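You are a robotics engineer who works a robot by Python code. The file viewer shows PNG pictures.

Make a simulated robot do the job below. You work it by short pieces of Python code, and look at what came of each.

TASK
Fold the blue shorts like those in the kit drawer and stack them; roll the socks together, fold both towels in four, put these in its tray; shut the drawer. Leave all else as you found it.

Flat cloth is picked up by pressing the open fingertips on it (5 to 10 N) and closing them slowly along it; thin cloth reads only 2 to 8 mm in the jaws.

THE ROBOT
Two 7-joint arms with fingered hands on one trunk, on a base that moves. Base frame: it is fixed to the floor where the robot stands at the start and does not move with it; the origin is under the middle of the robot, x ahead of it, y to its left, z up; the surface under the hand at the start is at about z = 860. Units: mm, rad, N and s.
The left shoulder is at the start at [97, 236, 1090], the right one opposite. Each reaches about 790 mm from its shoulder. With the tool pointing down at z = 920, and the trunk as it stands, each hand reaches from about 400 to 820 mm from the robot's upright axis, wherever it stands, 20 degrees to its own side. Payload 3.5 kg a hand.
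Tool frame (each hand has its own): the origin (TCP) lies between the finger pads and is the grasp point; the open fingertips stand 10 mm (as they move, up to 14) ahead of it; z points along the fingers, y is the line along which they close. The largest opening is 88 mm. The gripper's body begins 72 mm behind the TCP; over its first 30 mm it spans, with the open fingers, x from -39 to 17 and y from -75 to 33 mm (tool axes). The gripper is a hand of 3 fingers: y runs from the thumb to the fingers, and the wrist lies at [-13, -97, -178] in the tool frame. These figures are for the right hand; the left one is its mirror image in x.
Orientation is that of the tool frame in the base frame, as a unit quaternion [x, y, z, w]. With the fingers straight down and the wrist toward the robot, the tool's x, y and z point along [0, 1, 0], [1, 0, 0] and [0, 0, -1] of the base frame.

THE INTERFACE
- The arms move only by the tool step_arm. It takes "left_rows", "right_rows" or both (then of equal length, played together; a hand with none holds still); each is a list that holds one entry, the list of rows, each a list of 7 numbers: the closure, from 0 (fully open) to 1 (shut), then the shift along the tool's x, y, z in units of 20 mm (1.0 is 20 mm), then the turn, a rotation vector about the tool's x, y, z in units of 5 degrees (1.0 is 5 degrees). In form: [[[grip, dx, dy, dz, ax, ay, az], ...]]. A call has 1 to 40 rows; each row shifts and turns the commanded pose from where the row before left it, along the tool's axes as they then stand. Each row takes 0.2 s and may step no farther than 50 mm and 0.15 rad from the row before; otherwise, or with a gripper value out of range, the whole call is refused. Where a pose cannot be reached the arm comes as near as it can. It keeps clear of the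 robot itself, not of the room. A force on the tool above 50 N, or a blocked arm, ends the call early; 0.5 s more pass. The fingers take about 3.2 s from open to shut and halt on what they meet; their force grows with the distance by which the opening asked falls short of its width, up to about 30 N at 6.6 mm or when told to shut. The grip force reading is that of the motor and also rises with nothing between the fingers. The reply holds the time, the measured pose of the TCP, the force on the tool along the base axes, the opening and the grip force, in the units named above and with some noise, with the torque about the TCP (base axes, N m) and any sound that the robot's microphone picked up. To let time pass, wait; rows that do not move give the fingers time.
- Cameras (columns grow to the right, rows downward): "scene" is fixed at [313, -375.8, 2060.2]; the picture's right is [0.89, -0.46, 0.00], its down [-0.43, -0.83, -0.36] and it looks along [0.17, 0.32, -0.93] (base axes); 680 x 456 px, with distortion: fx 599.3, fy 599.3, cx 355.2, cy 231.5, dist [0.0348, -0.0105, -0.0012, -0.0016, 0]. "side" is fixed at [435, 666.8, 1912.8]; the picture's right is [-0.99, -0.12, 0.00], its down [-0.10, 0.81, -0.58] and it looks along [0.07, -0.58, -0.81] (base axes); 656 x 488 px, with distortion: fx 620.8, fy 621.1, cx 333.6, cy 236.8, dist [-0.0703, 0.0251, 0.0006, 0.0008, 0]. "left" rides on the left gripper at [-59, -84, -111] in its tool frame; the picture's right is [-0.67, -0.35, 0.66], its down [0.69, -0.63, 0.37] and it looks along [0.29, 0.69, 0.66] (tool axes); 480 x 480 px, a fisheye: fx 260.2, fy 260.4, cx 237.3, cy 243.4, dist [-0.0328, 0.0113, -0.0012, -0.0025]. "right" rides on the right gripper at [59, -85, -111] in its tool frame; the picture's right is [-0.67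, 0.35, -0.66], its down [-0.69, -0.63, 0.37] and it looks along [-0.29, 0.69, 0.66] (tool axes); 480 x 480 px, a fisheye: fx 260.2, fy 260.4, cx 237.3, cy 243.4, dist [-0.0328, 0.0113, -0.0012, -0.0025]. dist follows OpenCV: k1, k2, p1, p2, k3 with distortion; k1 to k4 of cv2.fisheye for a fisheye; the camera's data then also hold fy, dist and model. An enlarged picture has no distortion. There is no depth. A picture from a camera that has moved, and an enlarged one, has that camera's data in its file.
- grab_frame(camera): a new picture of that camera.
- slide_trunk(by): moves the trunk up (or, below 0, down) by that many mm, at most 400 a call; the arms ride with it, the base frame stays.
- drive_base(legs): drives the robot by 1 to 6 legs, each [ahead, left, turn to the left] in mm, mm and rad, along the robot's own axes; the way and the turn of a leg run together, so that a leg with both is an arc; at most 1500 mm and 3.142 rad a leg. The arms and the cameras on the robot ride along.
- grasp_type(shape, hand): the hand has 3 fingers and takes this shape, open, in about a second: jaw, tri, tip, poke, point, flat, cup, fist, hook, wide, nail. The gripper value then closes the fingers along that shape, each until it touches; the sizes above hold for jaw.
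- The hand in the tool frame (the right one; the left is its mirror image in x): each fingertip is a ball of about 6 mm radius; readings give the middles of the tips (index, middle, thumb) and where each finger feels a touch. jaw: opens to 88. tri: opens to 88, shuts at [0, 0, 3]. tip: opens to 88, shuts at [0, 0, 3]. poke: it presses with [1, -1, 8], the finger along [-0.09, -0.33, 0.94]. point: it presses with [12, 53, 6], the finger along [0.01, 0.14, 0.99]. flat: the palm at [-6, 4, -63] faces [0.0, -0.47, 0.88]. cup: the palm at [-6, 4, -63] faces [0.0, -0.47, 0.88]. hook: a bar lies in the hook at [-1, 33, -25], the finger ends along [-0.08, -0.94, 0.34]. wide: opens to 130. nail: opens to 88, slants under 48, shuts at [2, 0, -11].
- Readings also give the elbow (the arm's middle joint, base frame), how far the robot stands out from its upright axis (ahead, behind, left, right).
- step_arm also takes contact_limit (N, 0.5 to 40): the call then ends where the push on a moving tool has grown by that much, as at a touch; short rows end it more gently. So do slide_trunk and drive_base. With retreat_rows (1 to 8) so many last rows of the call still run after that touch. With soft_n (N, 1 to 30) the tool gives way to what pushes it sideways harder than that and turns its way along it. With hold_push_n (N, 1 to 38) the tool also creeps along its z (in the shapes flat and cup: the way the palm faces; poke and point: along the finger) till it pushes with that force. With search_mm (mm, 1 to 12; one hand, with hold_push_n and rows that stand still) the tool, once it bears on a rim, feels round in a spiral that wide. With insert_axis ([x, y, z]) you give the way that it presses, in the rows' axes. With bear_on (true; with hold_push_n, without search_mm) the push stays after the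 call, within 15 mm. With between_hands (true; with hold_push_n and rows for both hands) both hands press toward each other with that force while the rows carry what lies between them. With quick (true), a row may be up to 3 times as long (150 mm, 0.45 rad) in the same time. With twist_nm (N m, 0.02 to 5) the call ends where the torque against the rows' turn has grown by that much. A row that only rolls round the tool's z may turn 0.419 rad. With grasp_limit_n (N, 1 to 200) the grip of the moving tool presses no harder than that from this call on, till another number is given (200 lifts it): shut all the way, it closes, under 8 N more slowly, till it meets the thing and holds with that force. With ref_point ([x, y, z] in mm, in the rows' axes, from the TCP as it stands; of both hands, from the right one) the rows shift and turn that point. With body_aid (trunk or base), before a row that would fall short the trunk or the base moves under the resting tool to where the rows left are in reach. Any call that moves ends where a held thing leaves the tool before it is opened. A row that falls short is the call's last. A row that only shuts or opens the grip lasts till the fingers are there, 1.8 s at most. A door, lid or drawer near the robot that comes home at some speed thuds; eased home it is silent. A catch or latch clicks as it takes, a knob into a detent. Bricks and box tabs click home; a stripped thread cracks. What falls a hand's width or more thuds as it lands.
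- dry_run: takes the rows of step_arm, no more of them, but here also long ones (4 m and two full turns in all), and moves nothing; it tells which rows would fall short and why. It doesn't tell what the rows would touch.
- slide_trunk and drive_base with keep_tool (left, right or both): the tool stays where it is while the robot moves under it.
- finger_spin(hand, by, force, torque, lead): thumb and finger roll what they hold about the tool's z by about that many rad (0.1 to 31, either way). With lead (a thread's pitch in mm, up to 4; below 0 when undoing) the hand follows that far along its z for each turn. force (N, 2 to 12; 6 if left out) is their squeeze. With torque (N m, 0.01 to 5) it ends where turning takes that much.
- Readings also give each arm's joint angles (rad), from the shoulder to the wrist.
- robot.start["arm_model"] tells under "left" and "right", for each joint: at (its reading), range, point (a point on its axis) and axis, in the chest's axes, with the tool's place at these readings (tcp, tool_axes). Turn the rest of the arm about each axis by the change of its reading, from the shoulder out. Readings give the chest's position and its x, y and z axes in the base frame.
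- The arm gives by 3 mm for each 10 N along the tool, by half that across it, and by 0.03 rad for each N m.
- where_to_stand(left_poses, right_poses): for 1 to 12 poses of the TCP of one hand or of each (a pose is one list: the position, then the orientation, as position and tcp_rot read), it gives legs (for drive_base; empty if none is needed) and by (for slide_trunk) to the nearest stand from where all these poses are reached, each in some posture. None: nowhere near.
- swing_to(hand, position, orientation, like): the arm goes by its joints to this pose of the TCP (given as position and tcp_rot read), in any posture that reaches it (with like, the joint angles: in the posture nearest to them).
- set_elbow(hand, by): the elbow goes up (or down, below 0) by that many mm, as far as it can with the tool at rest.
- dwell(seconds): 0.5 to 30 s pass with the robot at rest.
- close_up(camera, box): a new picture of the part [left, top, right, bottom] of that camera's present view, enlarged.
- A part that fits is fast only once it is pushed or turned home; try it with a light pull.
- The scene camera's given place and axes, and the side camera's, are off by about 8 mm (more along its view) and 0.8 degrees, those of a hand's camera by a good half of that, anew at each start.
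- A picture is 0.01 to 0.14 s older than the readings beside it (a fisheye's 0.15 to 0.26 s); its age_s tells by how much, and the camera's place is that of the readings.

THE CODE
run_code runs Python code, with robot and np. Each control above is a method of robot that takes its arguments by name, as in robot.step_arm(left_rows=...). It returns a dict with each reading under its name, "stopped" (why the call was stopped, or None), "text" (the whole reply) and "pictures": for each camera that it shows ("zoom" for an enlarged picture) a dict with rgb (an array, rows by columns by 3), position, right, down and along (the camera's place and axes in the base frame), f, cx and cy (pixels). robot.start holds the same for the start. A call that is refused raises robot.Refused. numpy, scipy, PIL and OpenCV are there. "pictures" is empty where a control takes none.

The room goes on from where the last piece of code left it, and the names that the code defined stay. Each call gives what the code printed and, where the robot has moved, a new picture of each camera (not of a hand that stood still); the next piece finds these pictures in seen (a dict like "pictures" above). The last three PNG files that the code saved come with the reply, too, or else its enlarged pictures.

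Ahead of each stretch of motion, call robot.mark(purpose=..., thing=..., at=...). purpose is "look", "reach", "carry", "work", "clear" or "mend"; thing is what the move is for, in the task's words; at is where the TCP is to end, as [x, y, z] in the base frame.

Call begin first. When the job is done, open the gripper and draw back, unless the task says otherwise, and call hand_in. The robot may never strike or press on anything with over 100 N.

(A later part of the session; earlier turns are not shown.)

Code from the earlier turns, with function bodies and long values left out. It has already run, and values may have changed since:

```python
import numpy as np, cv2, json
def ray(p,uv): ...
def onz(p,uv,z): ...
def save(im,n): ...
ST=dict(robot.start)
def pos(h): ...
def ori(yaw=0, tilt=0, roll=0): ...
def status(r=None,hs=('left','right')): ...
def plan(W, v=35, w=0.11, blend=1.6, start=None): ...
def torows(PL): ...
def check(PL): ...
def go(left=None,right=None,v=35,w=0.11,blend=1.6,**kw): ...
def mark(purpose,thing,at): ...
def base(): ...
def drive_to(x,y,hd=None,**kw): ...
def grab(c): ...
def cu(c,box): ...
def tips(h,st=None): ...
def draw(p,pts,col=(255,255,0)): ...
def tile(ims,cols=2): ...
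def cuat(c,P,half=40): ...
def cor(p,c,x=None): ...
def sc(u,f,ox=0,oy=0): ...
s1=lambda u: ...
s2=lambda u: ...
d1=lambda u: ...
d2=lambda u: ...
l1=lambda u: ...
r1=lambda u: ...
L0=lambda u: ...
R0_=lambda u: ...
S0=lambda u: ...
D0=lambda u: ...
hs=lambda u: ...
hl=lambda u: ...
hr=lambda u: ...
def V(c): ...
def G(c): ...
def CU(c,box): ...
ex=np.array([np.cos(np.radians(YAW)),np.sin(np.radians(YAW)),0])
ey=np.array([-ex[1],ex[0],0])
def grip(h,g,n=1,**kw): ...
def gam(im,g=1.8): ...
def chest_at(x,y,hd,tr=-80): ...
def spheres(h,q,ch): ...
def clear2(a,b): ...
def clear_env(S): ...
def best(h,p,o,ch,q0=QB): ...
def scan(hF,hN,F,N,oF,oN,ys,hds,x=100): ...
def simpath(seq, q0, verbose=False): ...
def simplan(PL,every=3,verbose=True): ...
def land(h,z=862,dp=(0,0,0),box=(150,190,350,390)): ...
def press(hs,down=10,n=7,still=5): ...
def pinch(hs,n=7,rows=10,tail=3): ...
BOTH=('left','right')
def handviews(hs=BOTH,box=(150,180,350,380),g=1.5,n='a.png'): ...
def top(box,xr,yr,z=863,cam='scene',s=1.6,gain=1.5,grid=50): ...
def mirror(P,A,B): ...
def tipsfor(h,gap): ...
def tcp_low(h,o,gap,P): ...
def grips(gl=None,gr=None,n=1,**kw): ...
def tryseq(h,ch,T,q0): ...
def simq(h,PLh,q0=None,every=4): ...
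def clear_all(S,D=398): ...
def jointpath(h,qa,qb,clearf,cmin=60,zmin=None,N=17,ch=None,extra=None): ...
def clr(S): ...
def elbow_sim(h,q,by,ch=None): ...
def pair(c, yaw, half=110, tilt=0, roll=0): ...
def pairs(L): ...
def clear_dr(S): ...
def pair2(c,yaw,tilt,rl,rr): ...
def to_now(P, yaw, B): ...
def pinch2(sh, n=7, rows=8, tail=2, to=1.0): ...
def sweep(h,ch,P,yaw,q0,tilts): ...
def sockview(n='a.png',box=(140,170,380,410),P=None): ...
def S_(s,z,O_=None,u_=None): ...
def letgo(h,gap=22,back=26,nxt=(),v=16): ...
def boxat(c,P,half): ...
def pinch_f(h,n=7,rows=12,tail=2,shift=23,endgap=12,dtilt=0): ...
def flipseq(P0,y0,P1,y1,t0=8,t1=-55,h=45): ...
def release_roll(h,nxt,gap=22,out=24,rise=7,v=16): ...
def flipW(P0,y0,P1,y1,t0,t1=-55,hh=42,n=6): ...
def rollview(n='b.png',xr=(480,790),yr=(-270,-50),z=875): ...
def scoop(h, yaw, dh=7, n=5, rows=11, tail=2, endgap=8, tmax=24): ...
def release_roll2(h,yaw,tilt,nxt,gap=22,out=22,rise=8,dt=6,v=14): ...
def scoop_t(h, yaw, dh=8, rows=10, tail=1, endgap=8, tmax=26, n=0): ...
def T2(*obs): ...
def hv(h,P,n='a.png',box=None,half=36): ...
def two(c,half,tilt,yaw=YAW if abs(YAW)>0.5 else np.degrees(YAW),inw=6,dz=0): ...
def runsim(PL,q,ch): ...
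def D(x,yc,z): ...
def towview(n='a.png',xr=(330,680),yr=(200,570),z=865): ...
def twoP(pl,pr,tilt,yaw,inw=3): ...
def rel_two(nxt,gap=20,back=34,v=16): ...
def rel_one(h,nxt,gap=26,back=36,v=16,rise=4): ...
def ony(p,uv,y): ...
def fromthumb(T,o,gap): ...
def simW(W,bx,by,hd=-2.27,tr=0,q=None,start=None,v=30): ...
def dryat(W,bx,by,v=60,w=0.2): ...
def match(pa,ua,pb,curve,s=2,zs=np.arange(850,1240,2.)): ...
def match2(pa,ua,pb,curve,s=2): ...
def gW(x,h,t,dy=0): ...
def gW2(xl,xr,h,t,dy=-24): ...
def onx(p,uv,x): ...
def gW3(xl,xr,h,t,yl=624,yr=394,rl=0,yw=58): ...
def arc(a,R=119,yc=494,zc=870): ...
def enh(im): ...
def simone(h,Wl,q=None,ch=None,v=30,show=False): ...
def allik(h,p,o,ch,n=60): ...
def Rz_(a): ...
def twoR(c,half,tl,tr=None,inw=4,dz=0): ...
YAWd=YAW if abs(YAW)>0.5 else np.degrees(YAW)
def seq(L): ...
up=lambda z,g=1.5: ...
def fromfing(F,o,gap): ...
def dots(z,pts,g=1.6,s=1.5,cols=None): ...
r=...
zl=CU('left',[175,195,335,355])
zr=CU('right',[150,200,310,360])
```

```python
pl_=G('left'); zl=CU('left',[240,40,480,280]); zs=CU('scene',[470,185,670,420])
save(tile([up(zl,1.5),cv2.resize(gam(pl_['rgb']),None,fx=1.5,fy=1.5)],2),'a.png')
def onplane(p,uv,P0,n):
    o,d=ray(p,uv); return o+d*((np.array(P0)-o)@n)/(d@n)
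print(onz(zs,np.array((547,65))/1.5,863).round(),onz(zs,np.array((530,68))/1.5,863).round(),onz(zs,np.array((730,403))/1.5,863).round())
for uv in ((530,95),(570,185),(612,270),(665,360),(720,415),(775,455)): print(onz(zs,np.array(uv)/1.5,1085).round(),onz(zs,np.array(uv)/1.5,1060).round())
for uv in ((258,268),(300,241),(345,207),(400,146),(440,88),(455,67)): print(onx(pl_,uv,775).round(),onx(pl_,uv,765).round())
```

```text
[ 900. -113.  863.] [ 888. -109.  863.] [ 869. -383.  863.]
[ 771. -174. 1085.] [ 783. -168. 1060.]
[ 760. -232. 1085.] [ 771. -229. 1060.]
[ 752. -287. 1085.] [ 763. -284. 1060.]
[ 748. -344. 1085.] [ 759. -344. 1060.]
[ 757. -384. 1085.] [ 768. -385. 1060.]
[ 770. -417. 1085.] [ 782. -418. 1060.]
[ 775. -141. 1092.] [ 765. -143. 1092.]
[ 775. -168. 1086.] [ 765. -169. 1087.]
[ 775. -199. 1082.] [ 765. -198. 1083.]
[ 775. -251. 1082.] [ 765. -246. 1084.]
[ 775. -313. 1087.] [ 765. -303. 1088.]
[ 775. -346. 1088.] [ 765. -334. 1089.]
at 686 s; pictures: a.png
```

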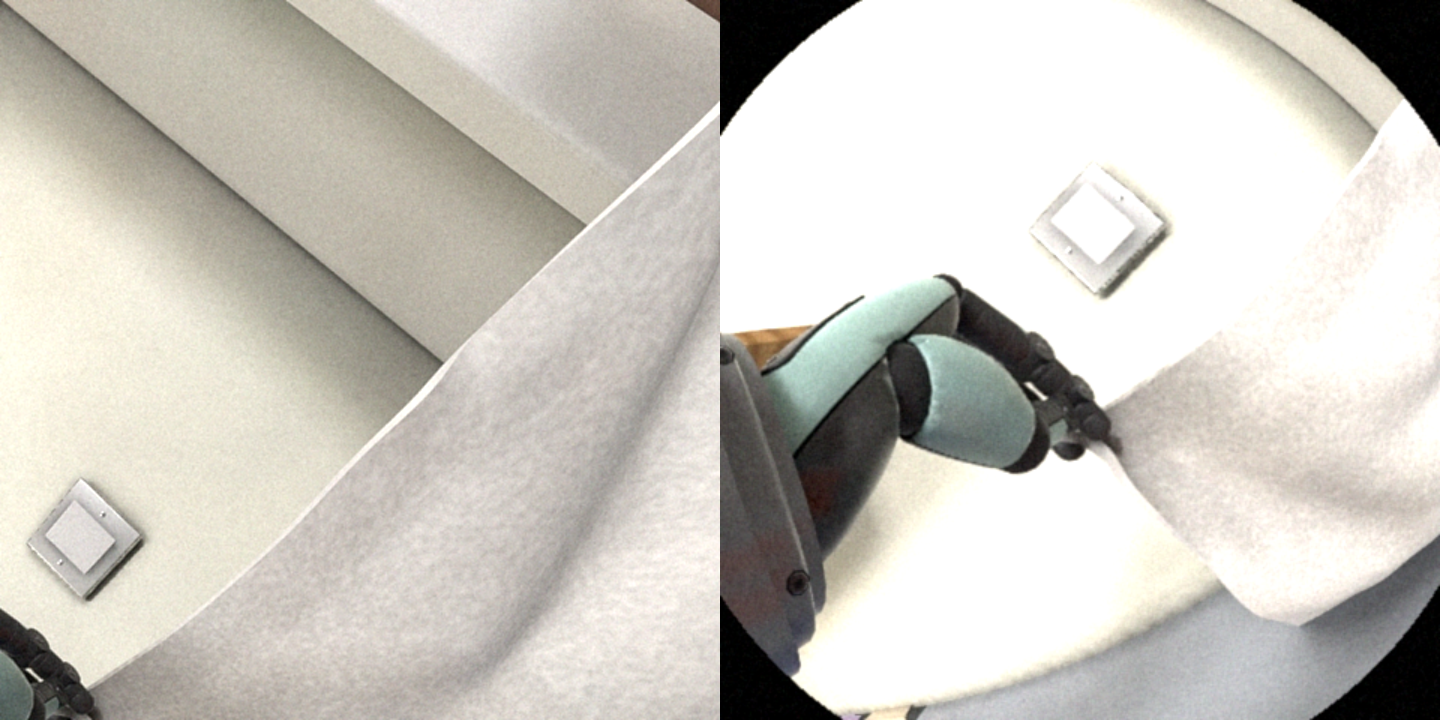

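```python
qn={h:np.array(ST[h+'_joint angles']) for h in BOTH}
Wh={'left':[((762,-122,1170),ori(-4,56),1),((745,-118,1256),ori(-5,62),1)],'right':[((745,-421,1170),ori(10,70)*Rz_(-168),1),((733,-419,1256),ori(4,72)*Rz_(-180),1)]}
q3=simW(Wh,62,-275,hd=-1.6,q=qn)
for bx2,by2 in ((-135,-170),(-150,-150),(-150,-200)):
    print('---',bx2,by2)
    q4=simW(seq([twoR((420,-232,1250),151,58,68),twoR((375,-230,1185),151,52,62)]),bx2,by2,q=q3)
    q5=simW(seq([twoR((450,-233,1110),151,45,58),twoR((540,-236,1030),151,38,55)]),bx2,by2,q=q4)
    q6=simW(seq([twoR((450,-233,950),151,42,52),twoR((368,-230,880),151,44,50)]),bx2,by2,q=q5)
    q7=simW({'right':[((335,-390,895),ori(2,40)*Rz_(-180),.5),((370,-450,900),ori(40,45)*Rz_(-90),.5),((435,-430,880),ori(88,46),.5)]},bx2,by2,q=q6)
    q8=simW({'left':[((400,-100,950),ori(0,10),1),((400,-30,1000),ori(0,10),1),((400,30,1000),ori(0,10),1),((400,60,1000),ori(0,10),1),((400,60,1000),ori(0,10),1)],'right':[((440,-388,868),ori(88,46),1),((440,-340,960),ori(88,25),1),((445,-230,1020),ori(88,-5),1),((448,-140,960),ori(88,-35),1),((450,-80,890),ori(88,-48),1)],},bx2,by2,q=q7)
```

```text
err,marg,arms,env [  0.22   0.54 200.65 148.55] {'left': ([1.91, 1.24, -1.23, 1.79, 0.58, -1.11, 1.78], [382.0, 142.0, 1196.0]), 'right': ([2.42, 0.82, -1.63, 1.01, -1.82, 1.67, 0.11], [376.0, -572.0, 1297.0])}
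--- -135 -170
err,marg,arms,env [  0.24   0.1  199.86 208.02] {'left': ([2.0, 1.26, -1.19, 2.41, 1.11, -1.87, 2.2], [182.0, 243.0, 1214.0]), 'right': ([2.5, 1.32, -1.62, 1.87, -1.79, 1.79, 0.42], [93.0, -598.0, 1290.0])}
err,marg,arms,env [  0.15   0.12 191.31 181.14] {'left': ([1.74, 1.01, -1.38, 1.81, 0.72, -1.28, 1.91], [234.0, 203.0, 1137.0]), 'right': ([2.09, 0.95, -1.7, 1.29, -1.76, 1.5, 0.23], [202.0, -532.0, 1216.0])}
err,marg,arms,env [  0.28   0.17 191.81  48.31] {'left': ([1.26, 0.97, -1.51, 2.34, 0.29, -1.96, 2.42], [207.0, 232.0, 1011.0]), 'right': ([1.91, 1.21, -1.77, 2.12, -2.05, 1.28, 0.92], [166.0, -606.0, 1178.0])}
err,marg,arms,env [  0.08   0.17 206.26  11.23] {'left': ([1.26, 0.97, -1.51, 2.34, 0.29, -1.96, 2.42], [207.0, 232.0, 1011.0]), 'right': ([1.37, 1.04, -1.54, 0.86, -0.39, 1.76, 0.61], [177.0, -606.0, 1045.0])}
err,marg,arms,env [84.15  0.16  3.23  1.31] {'left': ([1.41, 1.51, -0.93, 2.23, 1.48, -1.53, 1.66], [124.0, 317.0, 1137.0]), 'right': ([2.19, -0.22, -2.34, 0.37, -0.9, 1.72, 1.83], [185.0, -215.0, 1131.0])}
--- -150 -150
err,marg,arms,env [  0.21   0.18 199.86 214.11] {'left': ([1.99, 1.17, -1.2, 2.33, 1.08, -1.89, 2.19], [184.0, 243.0, 1211.0]), 'right': ([2.48, 1.35, -1.64, 1.82, -1.79, 1.79, 0.34], [76.0, -584.0, 1285.0])}
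err,marg,arms,env [  0.16   0.19 191.3  181.14] {'left': ([1.75, 0.93, -1.38, 1.72, 0.72, -1.26, 1.89], [230.0, 202.0, 1135.0]), 'right': ([2.07, 0.95, -1.7, 1.19, -1.74, 1.5, 0.14], [190.0, -511.0, 1211.0])}
err,marg,arms,env [  0.28   0.24 191.79  48.31] {'left': ([1.29, 0.9, -1.5, 2.27, 0.32, -1.95, 2.4], [204.0, 233.0, 1009.0]), 'right': ([1.89, 1.24, -1.78, 2.06, -2.02, 1.26, 0.82], [143.0, -594.0, 1177.0])}
err,marg,arms,env [  0.14   0.24 206.26  11.26] {'left': ([1.29, 0.9, -1.5, 2.27, 0.32, -1.95, 2.4], [204.0, 233.0, 1009.0]), 'right': ([1.38, 0.93, -1.57, 0.59, -0.47, 1.99, 0.52], [179.0, -561.0, 1032.0])}
err,marg,arms,env [84.34  0.21  1.83  1.33] {'left': ([1.43, 1.4, -0.93, 2.17, 1.48, -1.6, 1.69], [134.0, 322.0, 1126.0]), 'right': ([2.16, -0.19, -2.34, 0.35, -0.93, 1.73, 1.79], [178.0, -205.0, 1127.0])}
--- -150 -200
err,marg,arms,env [  0.25   0.11 199.86 234.49] {'left': ([1.96, 1.37, -1.2, 2.4, 1.02, -1.69, 2.09], [143.0, 240.0, 1208.0]), 'right': ([2.48, 1.22, -1.61, 1.8, -1.79, 1.78, 0.46], [98.0, -604.0, 1297.0])}
err,marg,arms,env [  0.16   0.13 191.31 181.14] {'left': ([1.72, 1.07, -1.38, 1.78, 0.69, -1.16, 1.84], [209.0, 189.0, 1137.0]), 'right': ([2.09, 0.84, -1.68, 1.17, -1.76, 1.52, 0.22], [202.0, -532.0, 1211.0])}
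err,marg,arms,env [  0.29   0.18 191.8   48.31] {'left': ([1.23, 1.08, -1.48, 2.34, 0.2, -1.79, 2.36], [173.0, 230.0, 1023.0]), 'right': ([1.91, 1.1, -1.75, 2.04, -2.04, 1.3, 0.94], [173.0, -611.0, 1175.0])}
err,marg,arms,env [  0.07   0.18 206.27  11.23] {'left': ([1.23, 1.08, -1.48, 2.34, 0.2, -1.79, 2.36], [173.0, 230.0, 1023.0]), 'right': ([1.35, 0.97, -1.42, 0.83, -0.45, 1.69, 0.7], [171.0, -621.0, 1033.0])}
err,marg,arms,env [127.83   0.02  -0.91   1.31] {'left': ([1.48, 1.59, -1.06, 2.16, 1.46, -1.35, 1.53], [91.0, 294.0, 1154.0]), 'right': ([2.11, -0.36, -2.36, 0.05, -0.95, 1.91, 1.71], [151.0, -223.0, 1093.0])}
at 686 s; pictures: none, as the robot has not moved
```

```python
for bx2,by2 in ((-165,-150),(-175,-120),(-160,-110)):
    print('---',bx2,by2)
    q4=simW(seq([twoR((400,-232,1240),151,58,68),twoR((328,-230,1140),151,45,58)]),bx2,by2,q=q3)
    q5=simW(seq([twoR((450,-233,1100),151,42,58),twoR((565,-238,1010),151,45,62)]),bx2,by2,q=q4)
    q6=simW(seq([twoR((450,-233,960),151,42,52),twoR((335,-230,880),151,44,50)]),bx2,by2,q=q5)
    q7=simW({'right':[((300,-390,895),ori(2,40)*Rz_(-180),.5),((330,-450,900),ori(40,45)*Rz_(-90),.5),((395,-430,880),ori(88,46),.5)]},bx2,by2,q=q6)
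    q8=simW({'left':[((400,-100,950),ori(0,10),1),((400,-30,1000),ori(0,10),1),((400,130,1000),ori(0,10),1),((400,200,1000),ori(0,10),1),((400,200,1000),ori(0,10),1)],'right':[((398,-388,868),ori(88,46),1),((400,-340,960),ori(88,25),1),((403,-230,1020),ori(88,-5),1),((406,-140,960),ori(88,-35),1),((410,-85,890),ori(88,-48),1)],},bx2,by2,q=q7)
```

```text
--- -165 -150
err,marg,arms,env [  0.21   0.07 196.11 228.03] {'left': ([1.98, 1.16, -1.22, 2.44, 1.25, -2.02, 2.33], [172.0, 240.0, 1209.0]), 'right': ([2.44, 1.41, -1.64, 1.99, -1.77, 1.76, 0.44], [54.0, -600.0, 1272.0])}
err,marg,arms,env [  0.3    0.09 192.36 143.7 ] {'left': ([1.67, 0.85, -1.39, 1.56, 0.44, -1.15, 1.95], [224.0, 186.0, 1104.0]), 'right': ([1.99, 0.89, -1.68, 1.1, -1.78, 1.33, 0.19], [188.0, -503.0, 1188.0])}
err,marg,arms,env [  0.24   0.19 192.88  67.76] {'left': ([1.21, 0.89, -1.44, 2.32, 0.31, -2.0, 2.37], [180.0, 236.0, 990.0]), 'right': ([1.9, 1.27, -1.78, 2.13, -2.05, 1.27, 0.87], [122.0, -600.0, 1179.0])}
err,marg,arms,env [  0.08   0.19 206.14  11.25] {'left': ([1.21, 0.89, -1.44, 2.32, 0.31, -2.0, 2.37], [180.0, 236.0, 990.0]), 'right': ([1.38, 1.08, -1.61, 0.87, -0.36, 1.81, 0.55], [141.0, -594.0, 1051.0])}
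err,marg,arms,env [ 52.19   0.02 103.11   1.98] {'left': ([1.09, 1.72, -0.72, 1.99, 1.53, -1.14, 1.14], [30.0, 364.0, 1146.0]), 'right': ([2.03, -0.3, -2.49, 0.05, -1.0, 1.95, 1.63], [155.0, -194.0, 1079.0])}
--- -175 -120
err,marg,arms,env [  0.21   0.16 196.11 229.73] {'left': ([1.98, 1.03, -1.22, 2.36, 1.26, -2.08, 2.36], [183.0, 239.0, 1204.0]), 'right': ([2.43, 1.47, -1.67, 1.95, -1.78, 1.76, 0.34], [33.0, -581.0, 1264.0])}
err,marg,arms,env [  0.3    0.18 192.36 143.72] {'left': ([1.69, 0.75, -1.39, 1.45, 0.45, -1.14, 1.94], [224.0, 186.0, 1102.0]), 'right': ([1.97, 0.9, -1.68, 1.02, -1.74, 1.32, 0.09], [177.0, -477.0, 1183.0])}
err,marg,arms,env [  0.24   0.28 192.86  67.76] {'left': ([1.25, 0.78, -1.43, 2.24, 0.35, -2.03, 2.37], [184.0, 237.0, 984.0]), 'right': ([1.89, 1.34, -1.8, 2.09, -2.02, 1.24, 0.76], [96.0, -584.0, 1178.0])}
err,marg,arms,env [  0.15   0.28 206.13  11.28] {'left': ([1.25, 0.78, -1.43, 2.24, 0.35, -2.03, 2.37], [184.0, 237.0, 984.0]), 'right': ([1.38, 0.98, -1.67, 0.59, -0.45, 2.08, 0.43], [146.0, -543.0, 1038.0])}
err,marg,arms,env [ 38.28   0.17 107.09   2.01] {'left': ([1.08, 1.58, -0.63, 1.99, 1.5, -1.31, 1.24], [49.0, 388.0, 1119.0]), 'right': ([2.11, -0.15, -2.39, 0.35, -0.99, 1.76, 1.73], [164.0, -189.0, 1120.0])}
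--- -160 -110
err,marg,arms,env [  0.2    0.14 196.1  213.24] {'left': ([2.01, 0.99, -1.22, 2.38, 1.34, -2.18, 2.45], [202.0, 235.0, 1209.0]), 'right': ([2.45, 1.53, -1.68, 2.0, -1.78, 1.78, 0.33], [34.0, -581.0, 1260.0])}
err,marg,arms,env [  0.24   0.16 192.36 143.72] {'left': ([1.7, 0.75, -1.4, 1.51, 0.47, -1.22, 1.98], [239.0, 195.0, 1103.0]), 'right': ([1.98, 0.98, -1.69, 1.13, -1.74, 1.3, 0.13], [180.0, -486.0, 1189.0])}
err,marg,arms,env [  0.24   0.26 192.87  67.76] {'left': ([1.25, 0.74, -1.45, 2.26, 0.39, -2.12, 2.4], [201.0, 235.0, 977.0]), 'right': ([1.9, 1.39, -1.82, 2.15, -2.03, 1.23, 0.77], [97.0, -583.0, 1181.0])}
err,marg,arms,env [  0.11   0.26 206.13  11.26] {'left': ([1.25, 0.74, -1.45, 2.26, 0.39, -2.12, 2.4], [201.0, 235.0, 977.0]), 'right': ([1.4, 1.06, -1.73, 0.71, -0.39, 2.04, 0.41], [149.0, -550.0, 1050.0])}
err,marg,arms,env [ 12.08   0.1  118.77   2.  ] {'left': ([0.96, 1.54, -0.47, 2.05, 1.51, -1.42, 1.29], [63.0, 400.0, 1103.0]), 'right': ([2.1, -0.14, -2.46, 0.35, -0.97, 1.77, 1.71], [181.0, -183.0, 1116.0])}
at 686 s; pictures: none, as the robot has not moved
```

```python
mark('carry','white towel',(745,-118,1256))
r=go(**Wh,v=28,w=0.13,tail=1); status(r)
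print(np.round(ST['left_fingertips'],1).tolist(),np.round(ST['right_fingertips'],1).tolist())
zl=CU('left',[175,195,335,355]); zr=CU('right',[150,200,310,360]); save(tile([up(zl,1.6),up(zr,1.6)],2),'a.png'); save(up(CU('side',[140,0,330,220]),1.5),'b.png')
```

```text
stopped: None | t 688.7 {"left joints allow a turn about the tool's z of": [0.873, -2.094], "right joints allow a turn about the tool's z of": [1.92, -2.443]}
left p [744.7, -117.2, 1255.2] F [1.9, -0.2, 1.2] gap 0.0 gf 30.4 q [1.9, 1.25, -1.24, 1.82, 0.56, -1.12, 1.8] el [376.0, 144.0, 1203.0]
right p [733.0, -418.1, 1255.3] F [1.8, 1.5, 0.6] gap 0.0 gf 30.2 q [2.41, 0.83, -1.62, 1.06, -1.83, 1.66, 0.14] el [372.0, -578.0, 1304.0]
base [62.0, -275.4, -0.028] trunk [-173.0, 281.0]
[[-3.4, -3.5, -1.2], [9.0, -4.2, -1.5], [2.3, 12.0, -5.6]] [[6.8, 6.4, 5.4], [-7.7, -3.4, -0.7], [4.7, -6.4, 2.7]]
at 689 s; pictures: scene, right, left, side, a.png, b.png
```

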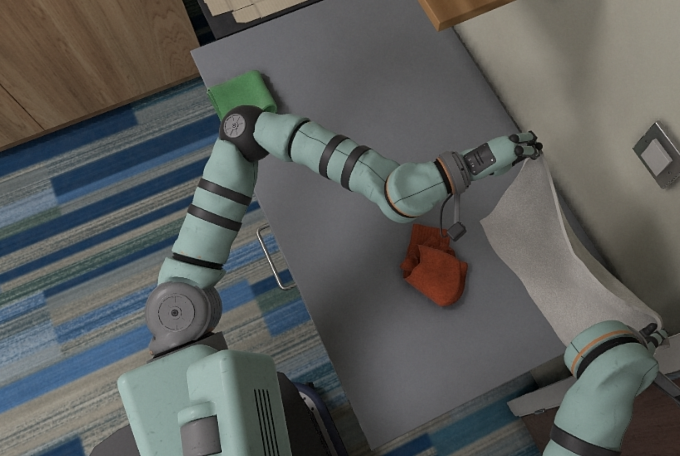

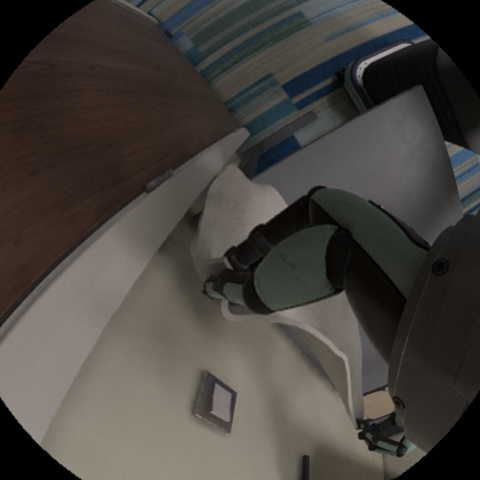

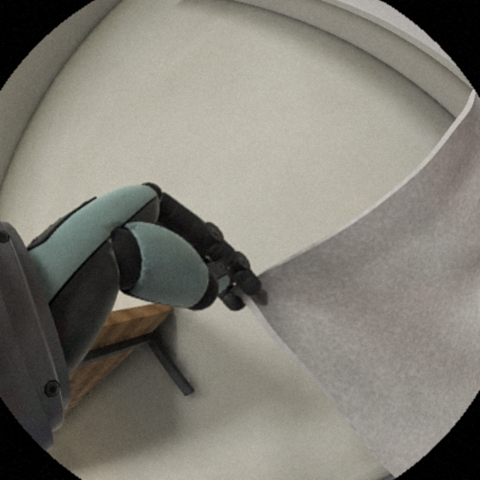

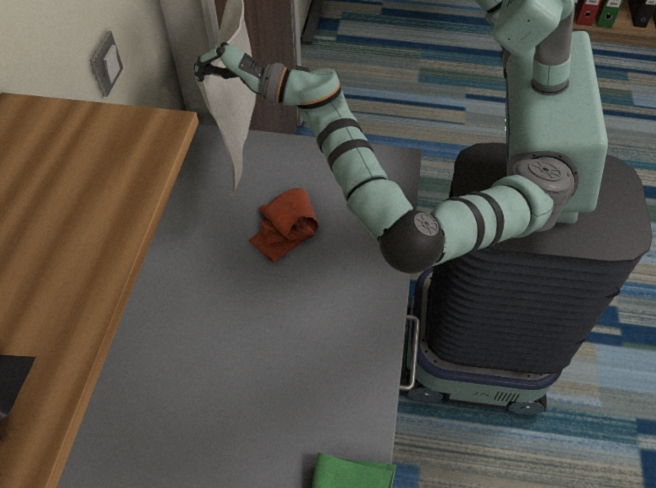

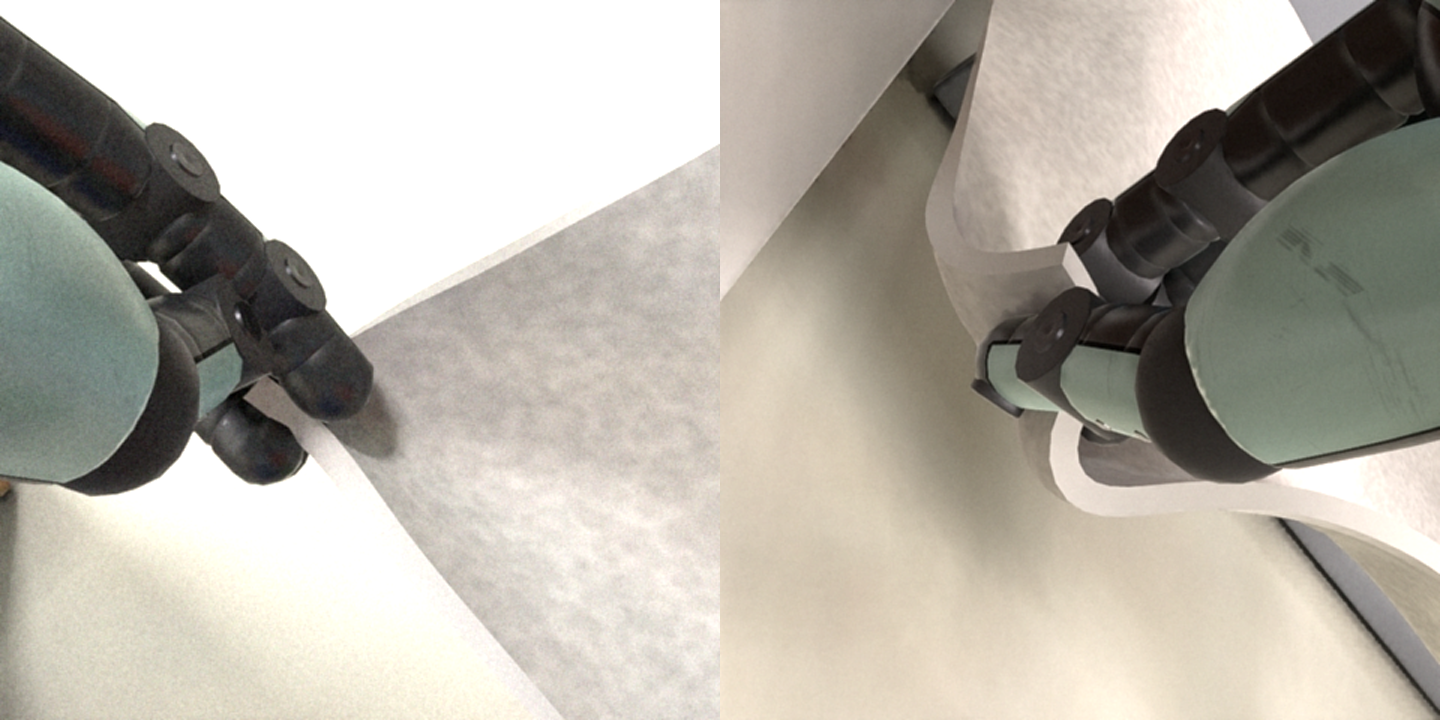

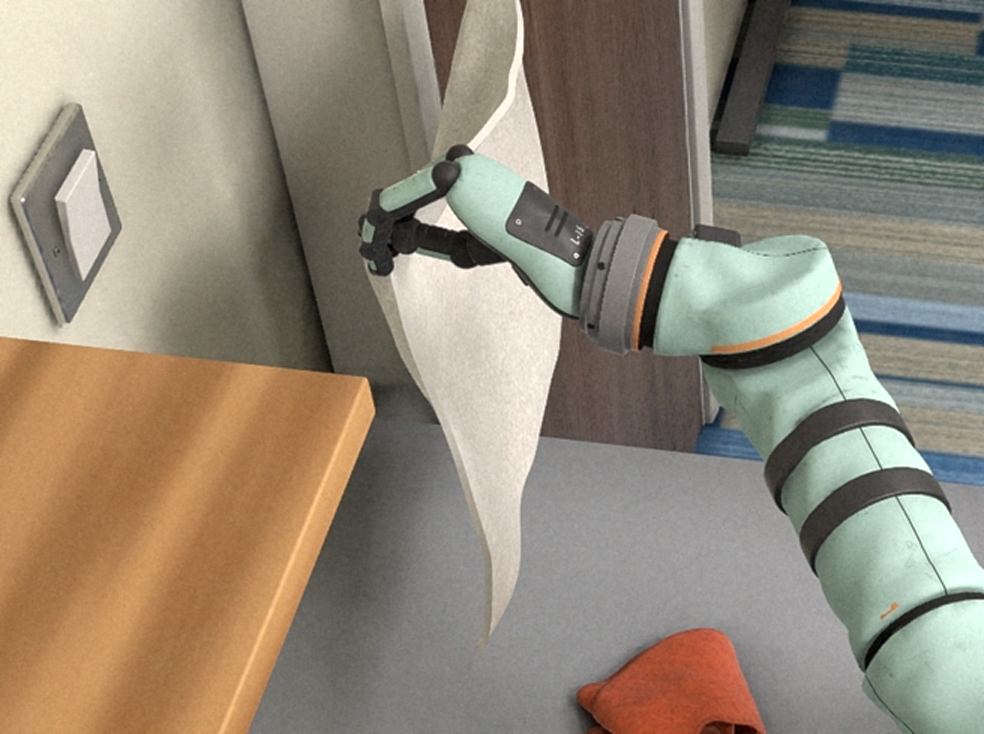

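```python
zs=CU('scene',[460,130,680,400]); zd=CU('side',[205,150,275,205]); pr_=G('right')
save(tile([up(zs,1.3),up(zd,1.5)],2),'a.png'); save(cv2.resize(gam(pr_['rgb']),None,fx=2,fy=2,interpolation=cv2.INTER_CUBIC),'b.png')
print(T2((seen['scene'],(481,221),1),(seen['side'],(235,190),1)))
```

```text
(array([732.4, -97.9, 963. ]), [6.1, 6.1])
at 691 s; pictures: b.png
```

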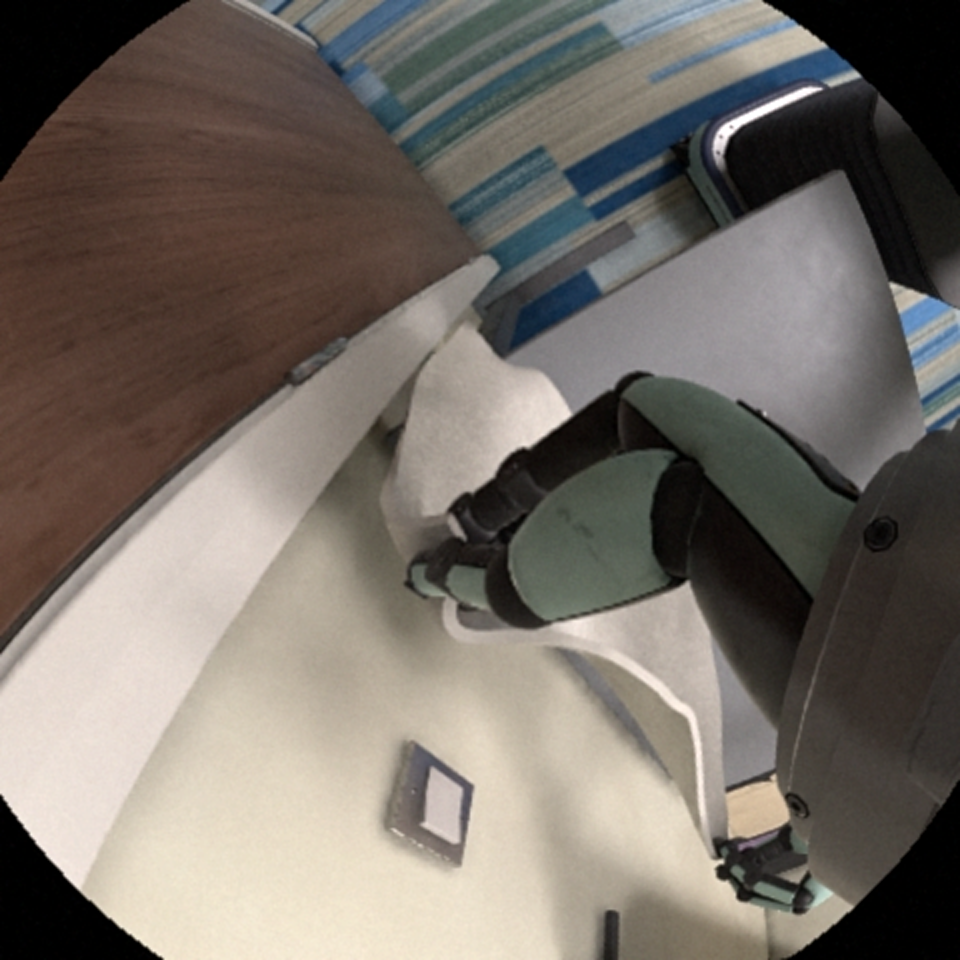

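```python
mark('carry','white towel',(523,53,1255))
r=drive_to(-160,-110,np.radians(YAWd)); status(r)
print(np.round(ST['left_fingertips'],1).tolist(),np.round(ST['right_fingertips'],1).tolist())
```

```text
stopped: None | t 694.1 {}
left p [521.2, 44.0, 1255.4] F [3.0, -1.1, 1.2] gap 0.0 gf 29.9 q [1.9, 1.25, -1.24, 1.82, 0.56, -1.12, 1.8] el [154.0, 307.0, 1203.0]
right p [508.1, -256.2, 1255.5] F [1.2, 1.5, 0.9] gap 0.0 gf 30.6 q [2.41, 0.83, -1.62, 1.06, -1.83, 1.66, 0.14] el [148.0, -415.0, 1304.0]
base [-163.4, -110.2, -0.032] trunk [-173.0, 281.0]
[[-3.3, -5.3, -0.2], [9.3, -4.7, -2.4], [1.3, 12.7, -5.5]] [[6.8, 6.4, 5.4], [-7.7, -3.4, -0.7], [4.7, -6.4, 2.7]]
at 694 s; pictures: scene, right, left, side
```

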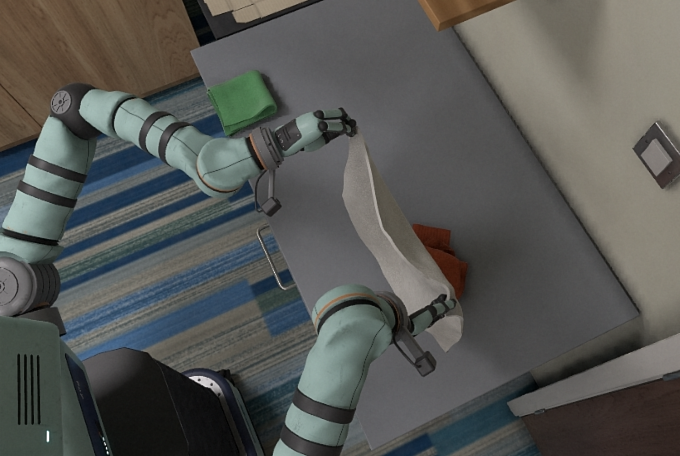

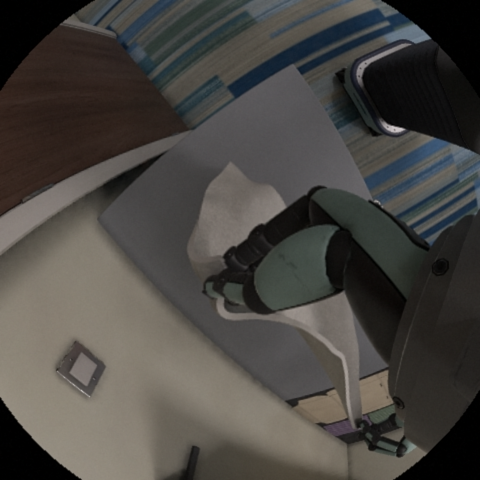

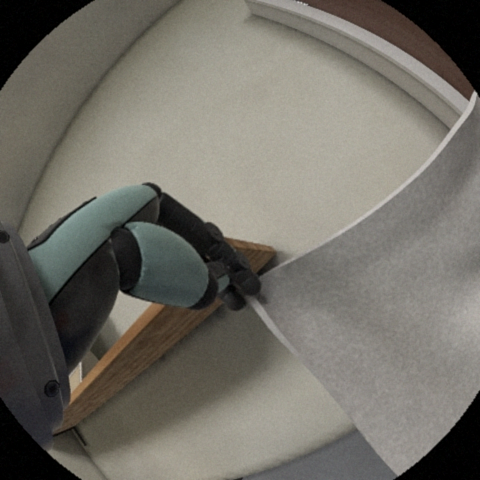

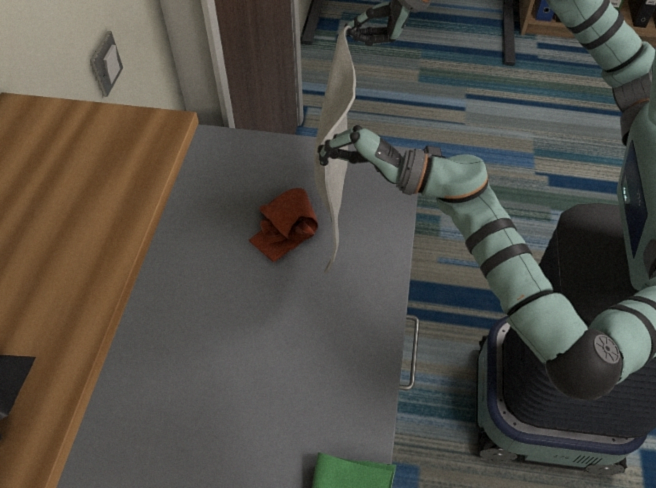

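```python
zs=CU('scene',[290,100,520,360]); zd=CU('side',[305,235,365,280]); zr=CU('right',[170,140,310,280]); zs2=CU('scene',[410,270,490,360])
save(tile([up(zs,1.3),up(zd,1.5)],2),'a.png'); save(tile([up(zr,1.5),up(zs2,1.4)],2),'b.png')
pr_=G('right')
for uv in ((298,66),(200,128),(150,166),(100,217)): print(onz(pr_,uv,858).round(1))
```

```text
[ 338.  -361.7  858. ]
[ 568.2 -375.2  858. ]
[ 709.8 -386.7  858. ]
[ 924.6 -391.2  858. ]
at 698 s; pictures: none, as the robot has not moved
```

```python
def hc(*ims):
    H=max(i.shape[0] for i in ims); return np.hstack([np.pad(i,((0,H-i.shape[0]),(0,0),(0,0))) for i in ims])
br=lambda z,g=1.4: np.clip(z['rgb']*g,0,255).astype(np.uint8)
save(hc(br(zs,1.3),br(zd,1.5)),'a.png'); save(hc(br(zr,1.5),br(zs2)),'b.png')
```

```text
at 698 s; pictures: a.png, b.png
```

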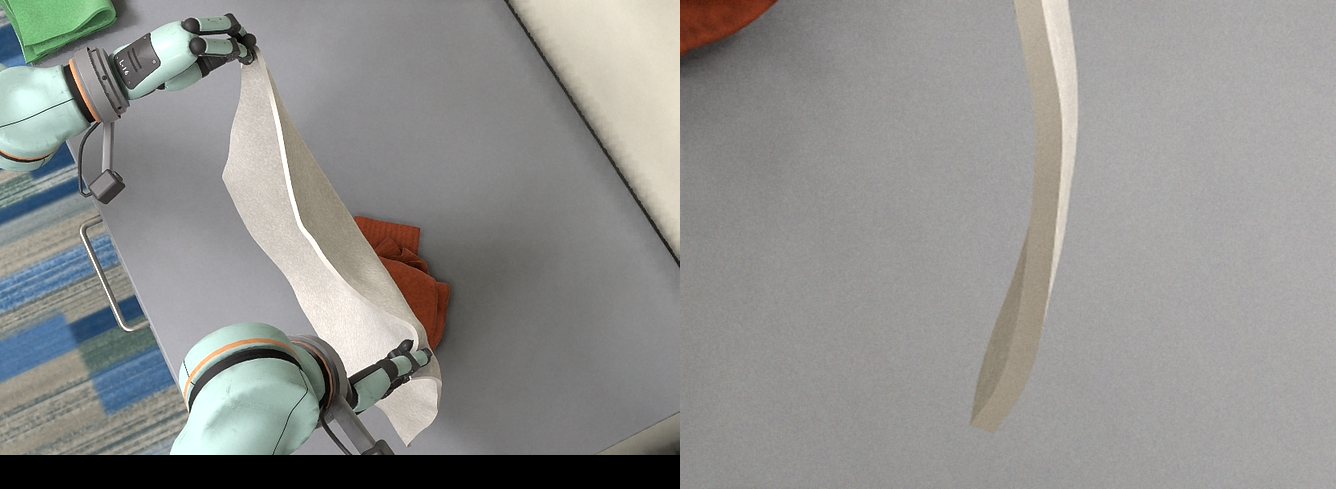

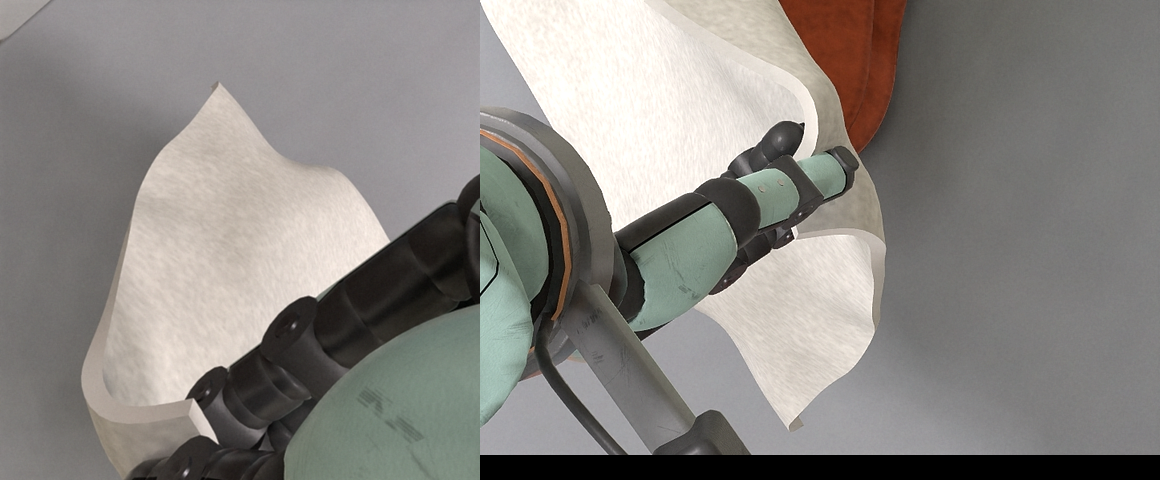

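```python
print('BL',T2((zs,(223,177),1),(zd,(304,428),1)))
print('BR',T2((zr,(217,83),1),(zs2,(314,430),1)))
print('TR corner',T2((zr,(193,400),1),(zs2,(314,232),1)), pos('right'),pos('left'))
print('TR bulge',T2((zr,(84,375),1),(zs2,(405,245),1)))
ps=G('scene'); print('scene desk corner',onz(ps,(372,449),860).round(1),onz(ps,(450,408),860).round(1))
ze=CU('right',[255,45,345,135]); save(br(ze,1.6),'a.png')
```

```text
BL (array([499.5,  65.4, 965. ]), [2.4, 2.4])
BR (array([ 531.9, -291. ,  955.1]), [1.8, 1.8])
TR corner (array([ 499.1, -269.5, 1252.3]), [0.5, 0.5]) [ 508.1 -256.2 1255.5] [ 521.2   44.  1255.4]
TR bulge (array([ 522.6, -281.3, 1237.1]), [1.4, 1.4])
scene desk corner [ 340.7 -371.9  860. ] [ 507.7 -376.5  860. ]
at 700 s; pictures: a.png
```

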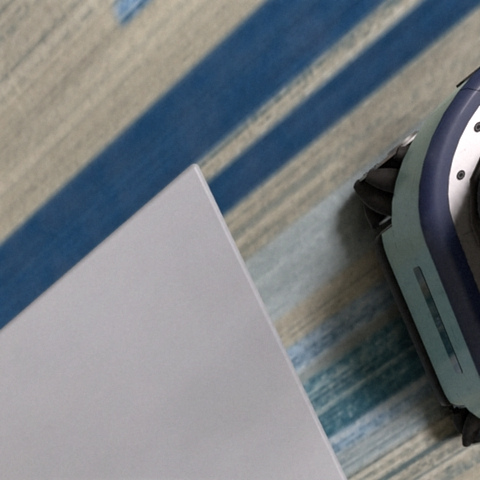

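```python
def tw(xl,z,tl,tr,sep=312,yl=-53,skew=0,yawr=26,yawl=-8,dz=0):
    pl=np.array([328,yl,0.])+ex*(xl-328); pr=pl-ey*sep+ex*skew
    return {'left':(pl+[0,0,z],ori(yawl,tl),1.0),'right':(pr+[0,0,z+dz],ori(yawr,tr)*Rz_(-180),1.0)}
A=[tw(420,1235,54,64,306,-10,yawr=14),tw(325,1190,42,54,310,-50,-4,yawr=22),tw(312,1150,38,50,312,-53,-6),tw(312,1100,36,48,312,-53,-6)]
B=[tw(400,1085,38,54),tw(480,1050,42,58),tw(540,1005,46,62)]
C=[tw(450,960,44,54),tw(335,880,44,50)]
print(check(plan(seq(A+B+C),40,0.14)))
q_=simW(seq(A),*base()[:2]); q_=simW(seq(B),*base()[:2],q=q_); q_=simW(seq(C),*base()[:2],q=q_)
```

```text
['every row is in reach']
err,marg,arms,env [  0.27   0.04 202.94 220.37] {'left': ([2.08, 1.13, -1.34, 2.48, 1.38, -1.97, 2.42], [173.0, 267.0, 1226.0]), 'right': ([2.38, 1.55, -1.68, 2.03, -1.65, 1.8, -0.12], [32.0, -588.0, 1249.0])}
err,marg,arms,env [  0.27   0.06 230.15 136.12] {'left': ([1.7, 0.88, -1.46, 1.7, 0.43, -1.25, 2.08], [223.0, 231.0, 1114.0]), 'right': ([1.94, 1.1, -1.65, 1.27, -1.58, 1.24, -0.31], [156.0, -520.0, 1186.0])}
err,marg,arms,env [  0.23   0.19 239.65  70.89] {'left': ([1.28, 0.86, -1.52, 2.33, 0.34, -2.04, 2.43], [193.0, 263.0, 1000.0]), 'right': ([1.88, 1.44, -1.82, 2.15, -1.92, 1.14, 0.3], [83.0, -592.0, 1179.0])}
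at 700 s; pictures: scene, side
```

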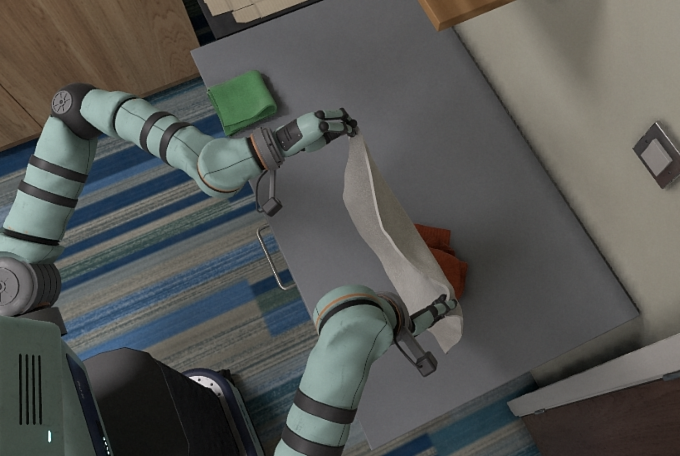

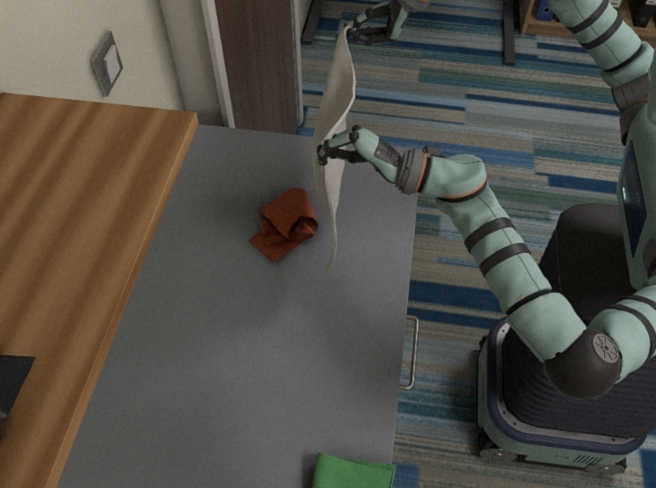

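```python
mark('carry','white towel',A[2]['left'][0])
A[2]=tw(312,1165,38,50,312,-53,-6)
r=go(**seq(A[:3]),v=26,w=0.12,tail=2); status(r)
print(np.round(ST['left_fingertips'],1).tolist(),np.round(ST['right_fingertips'],1).tolist())
zl=CU('left',[175,195,335,355]); zr=CU('right',[150,200,310,360]); save(hc(up(zl,1.6),up(zr,1.6)),'a.png'); save(hc(br(CU('side',[350,30,500,330]),1.5),br(CU('scene',[220,170,430,450]),1.3)),'b.png')
```

```text
stopped: None | t 703.4 {'left_mean force': [3.05, 0.61, 0.44], 'right_mean force': [0.93, 1.21, 0.94], "left joints allow a turn about the tool's z of": [2.793, -0.524], "right joints allow a turn about the tool's z of": [2.618, -1.745]}
left p [311.7, -53.3, 1164.9] F [3.2, 0.6, 0.5] gap 0.0 gf 29.8 q [2.17, 1.16, -1.25, 2.41, 1.49, -1.93, 2.29] el [152.0, 272.0, 1258.0]
right p [294.3, -365.4, 1164.1] F [0.9, 0.7, 0.7] gap 0.0 gf 29.8 q [2.46, 1.54, -1.62, 1.92, -1.66, 1.96, -0.23] el [28.0, -583.0, 1270.0]
base [-163.3, -110.3, -0.032] trunk [-173.0, 281.0]
[[-3.3, -5.3, -0.2], [9.3, -4.7, -2.4], [1.3, 12.7, -5.5]] [[5.9, 7.2, 4.9], [-7.7, -3.4, -0.7], [5.8, -5.0, 3.7]]
at 704 s; pictures: scene, right, left, side, a.png, b.png
```

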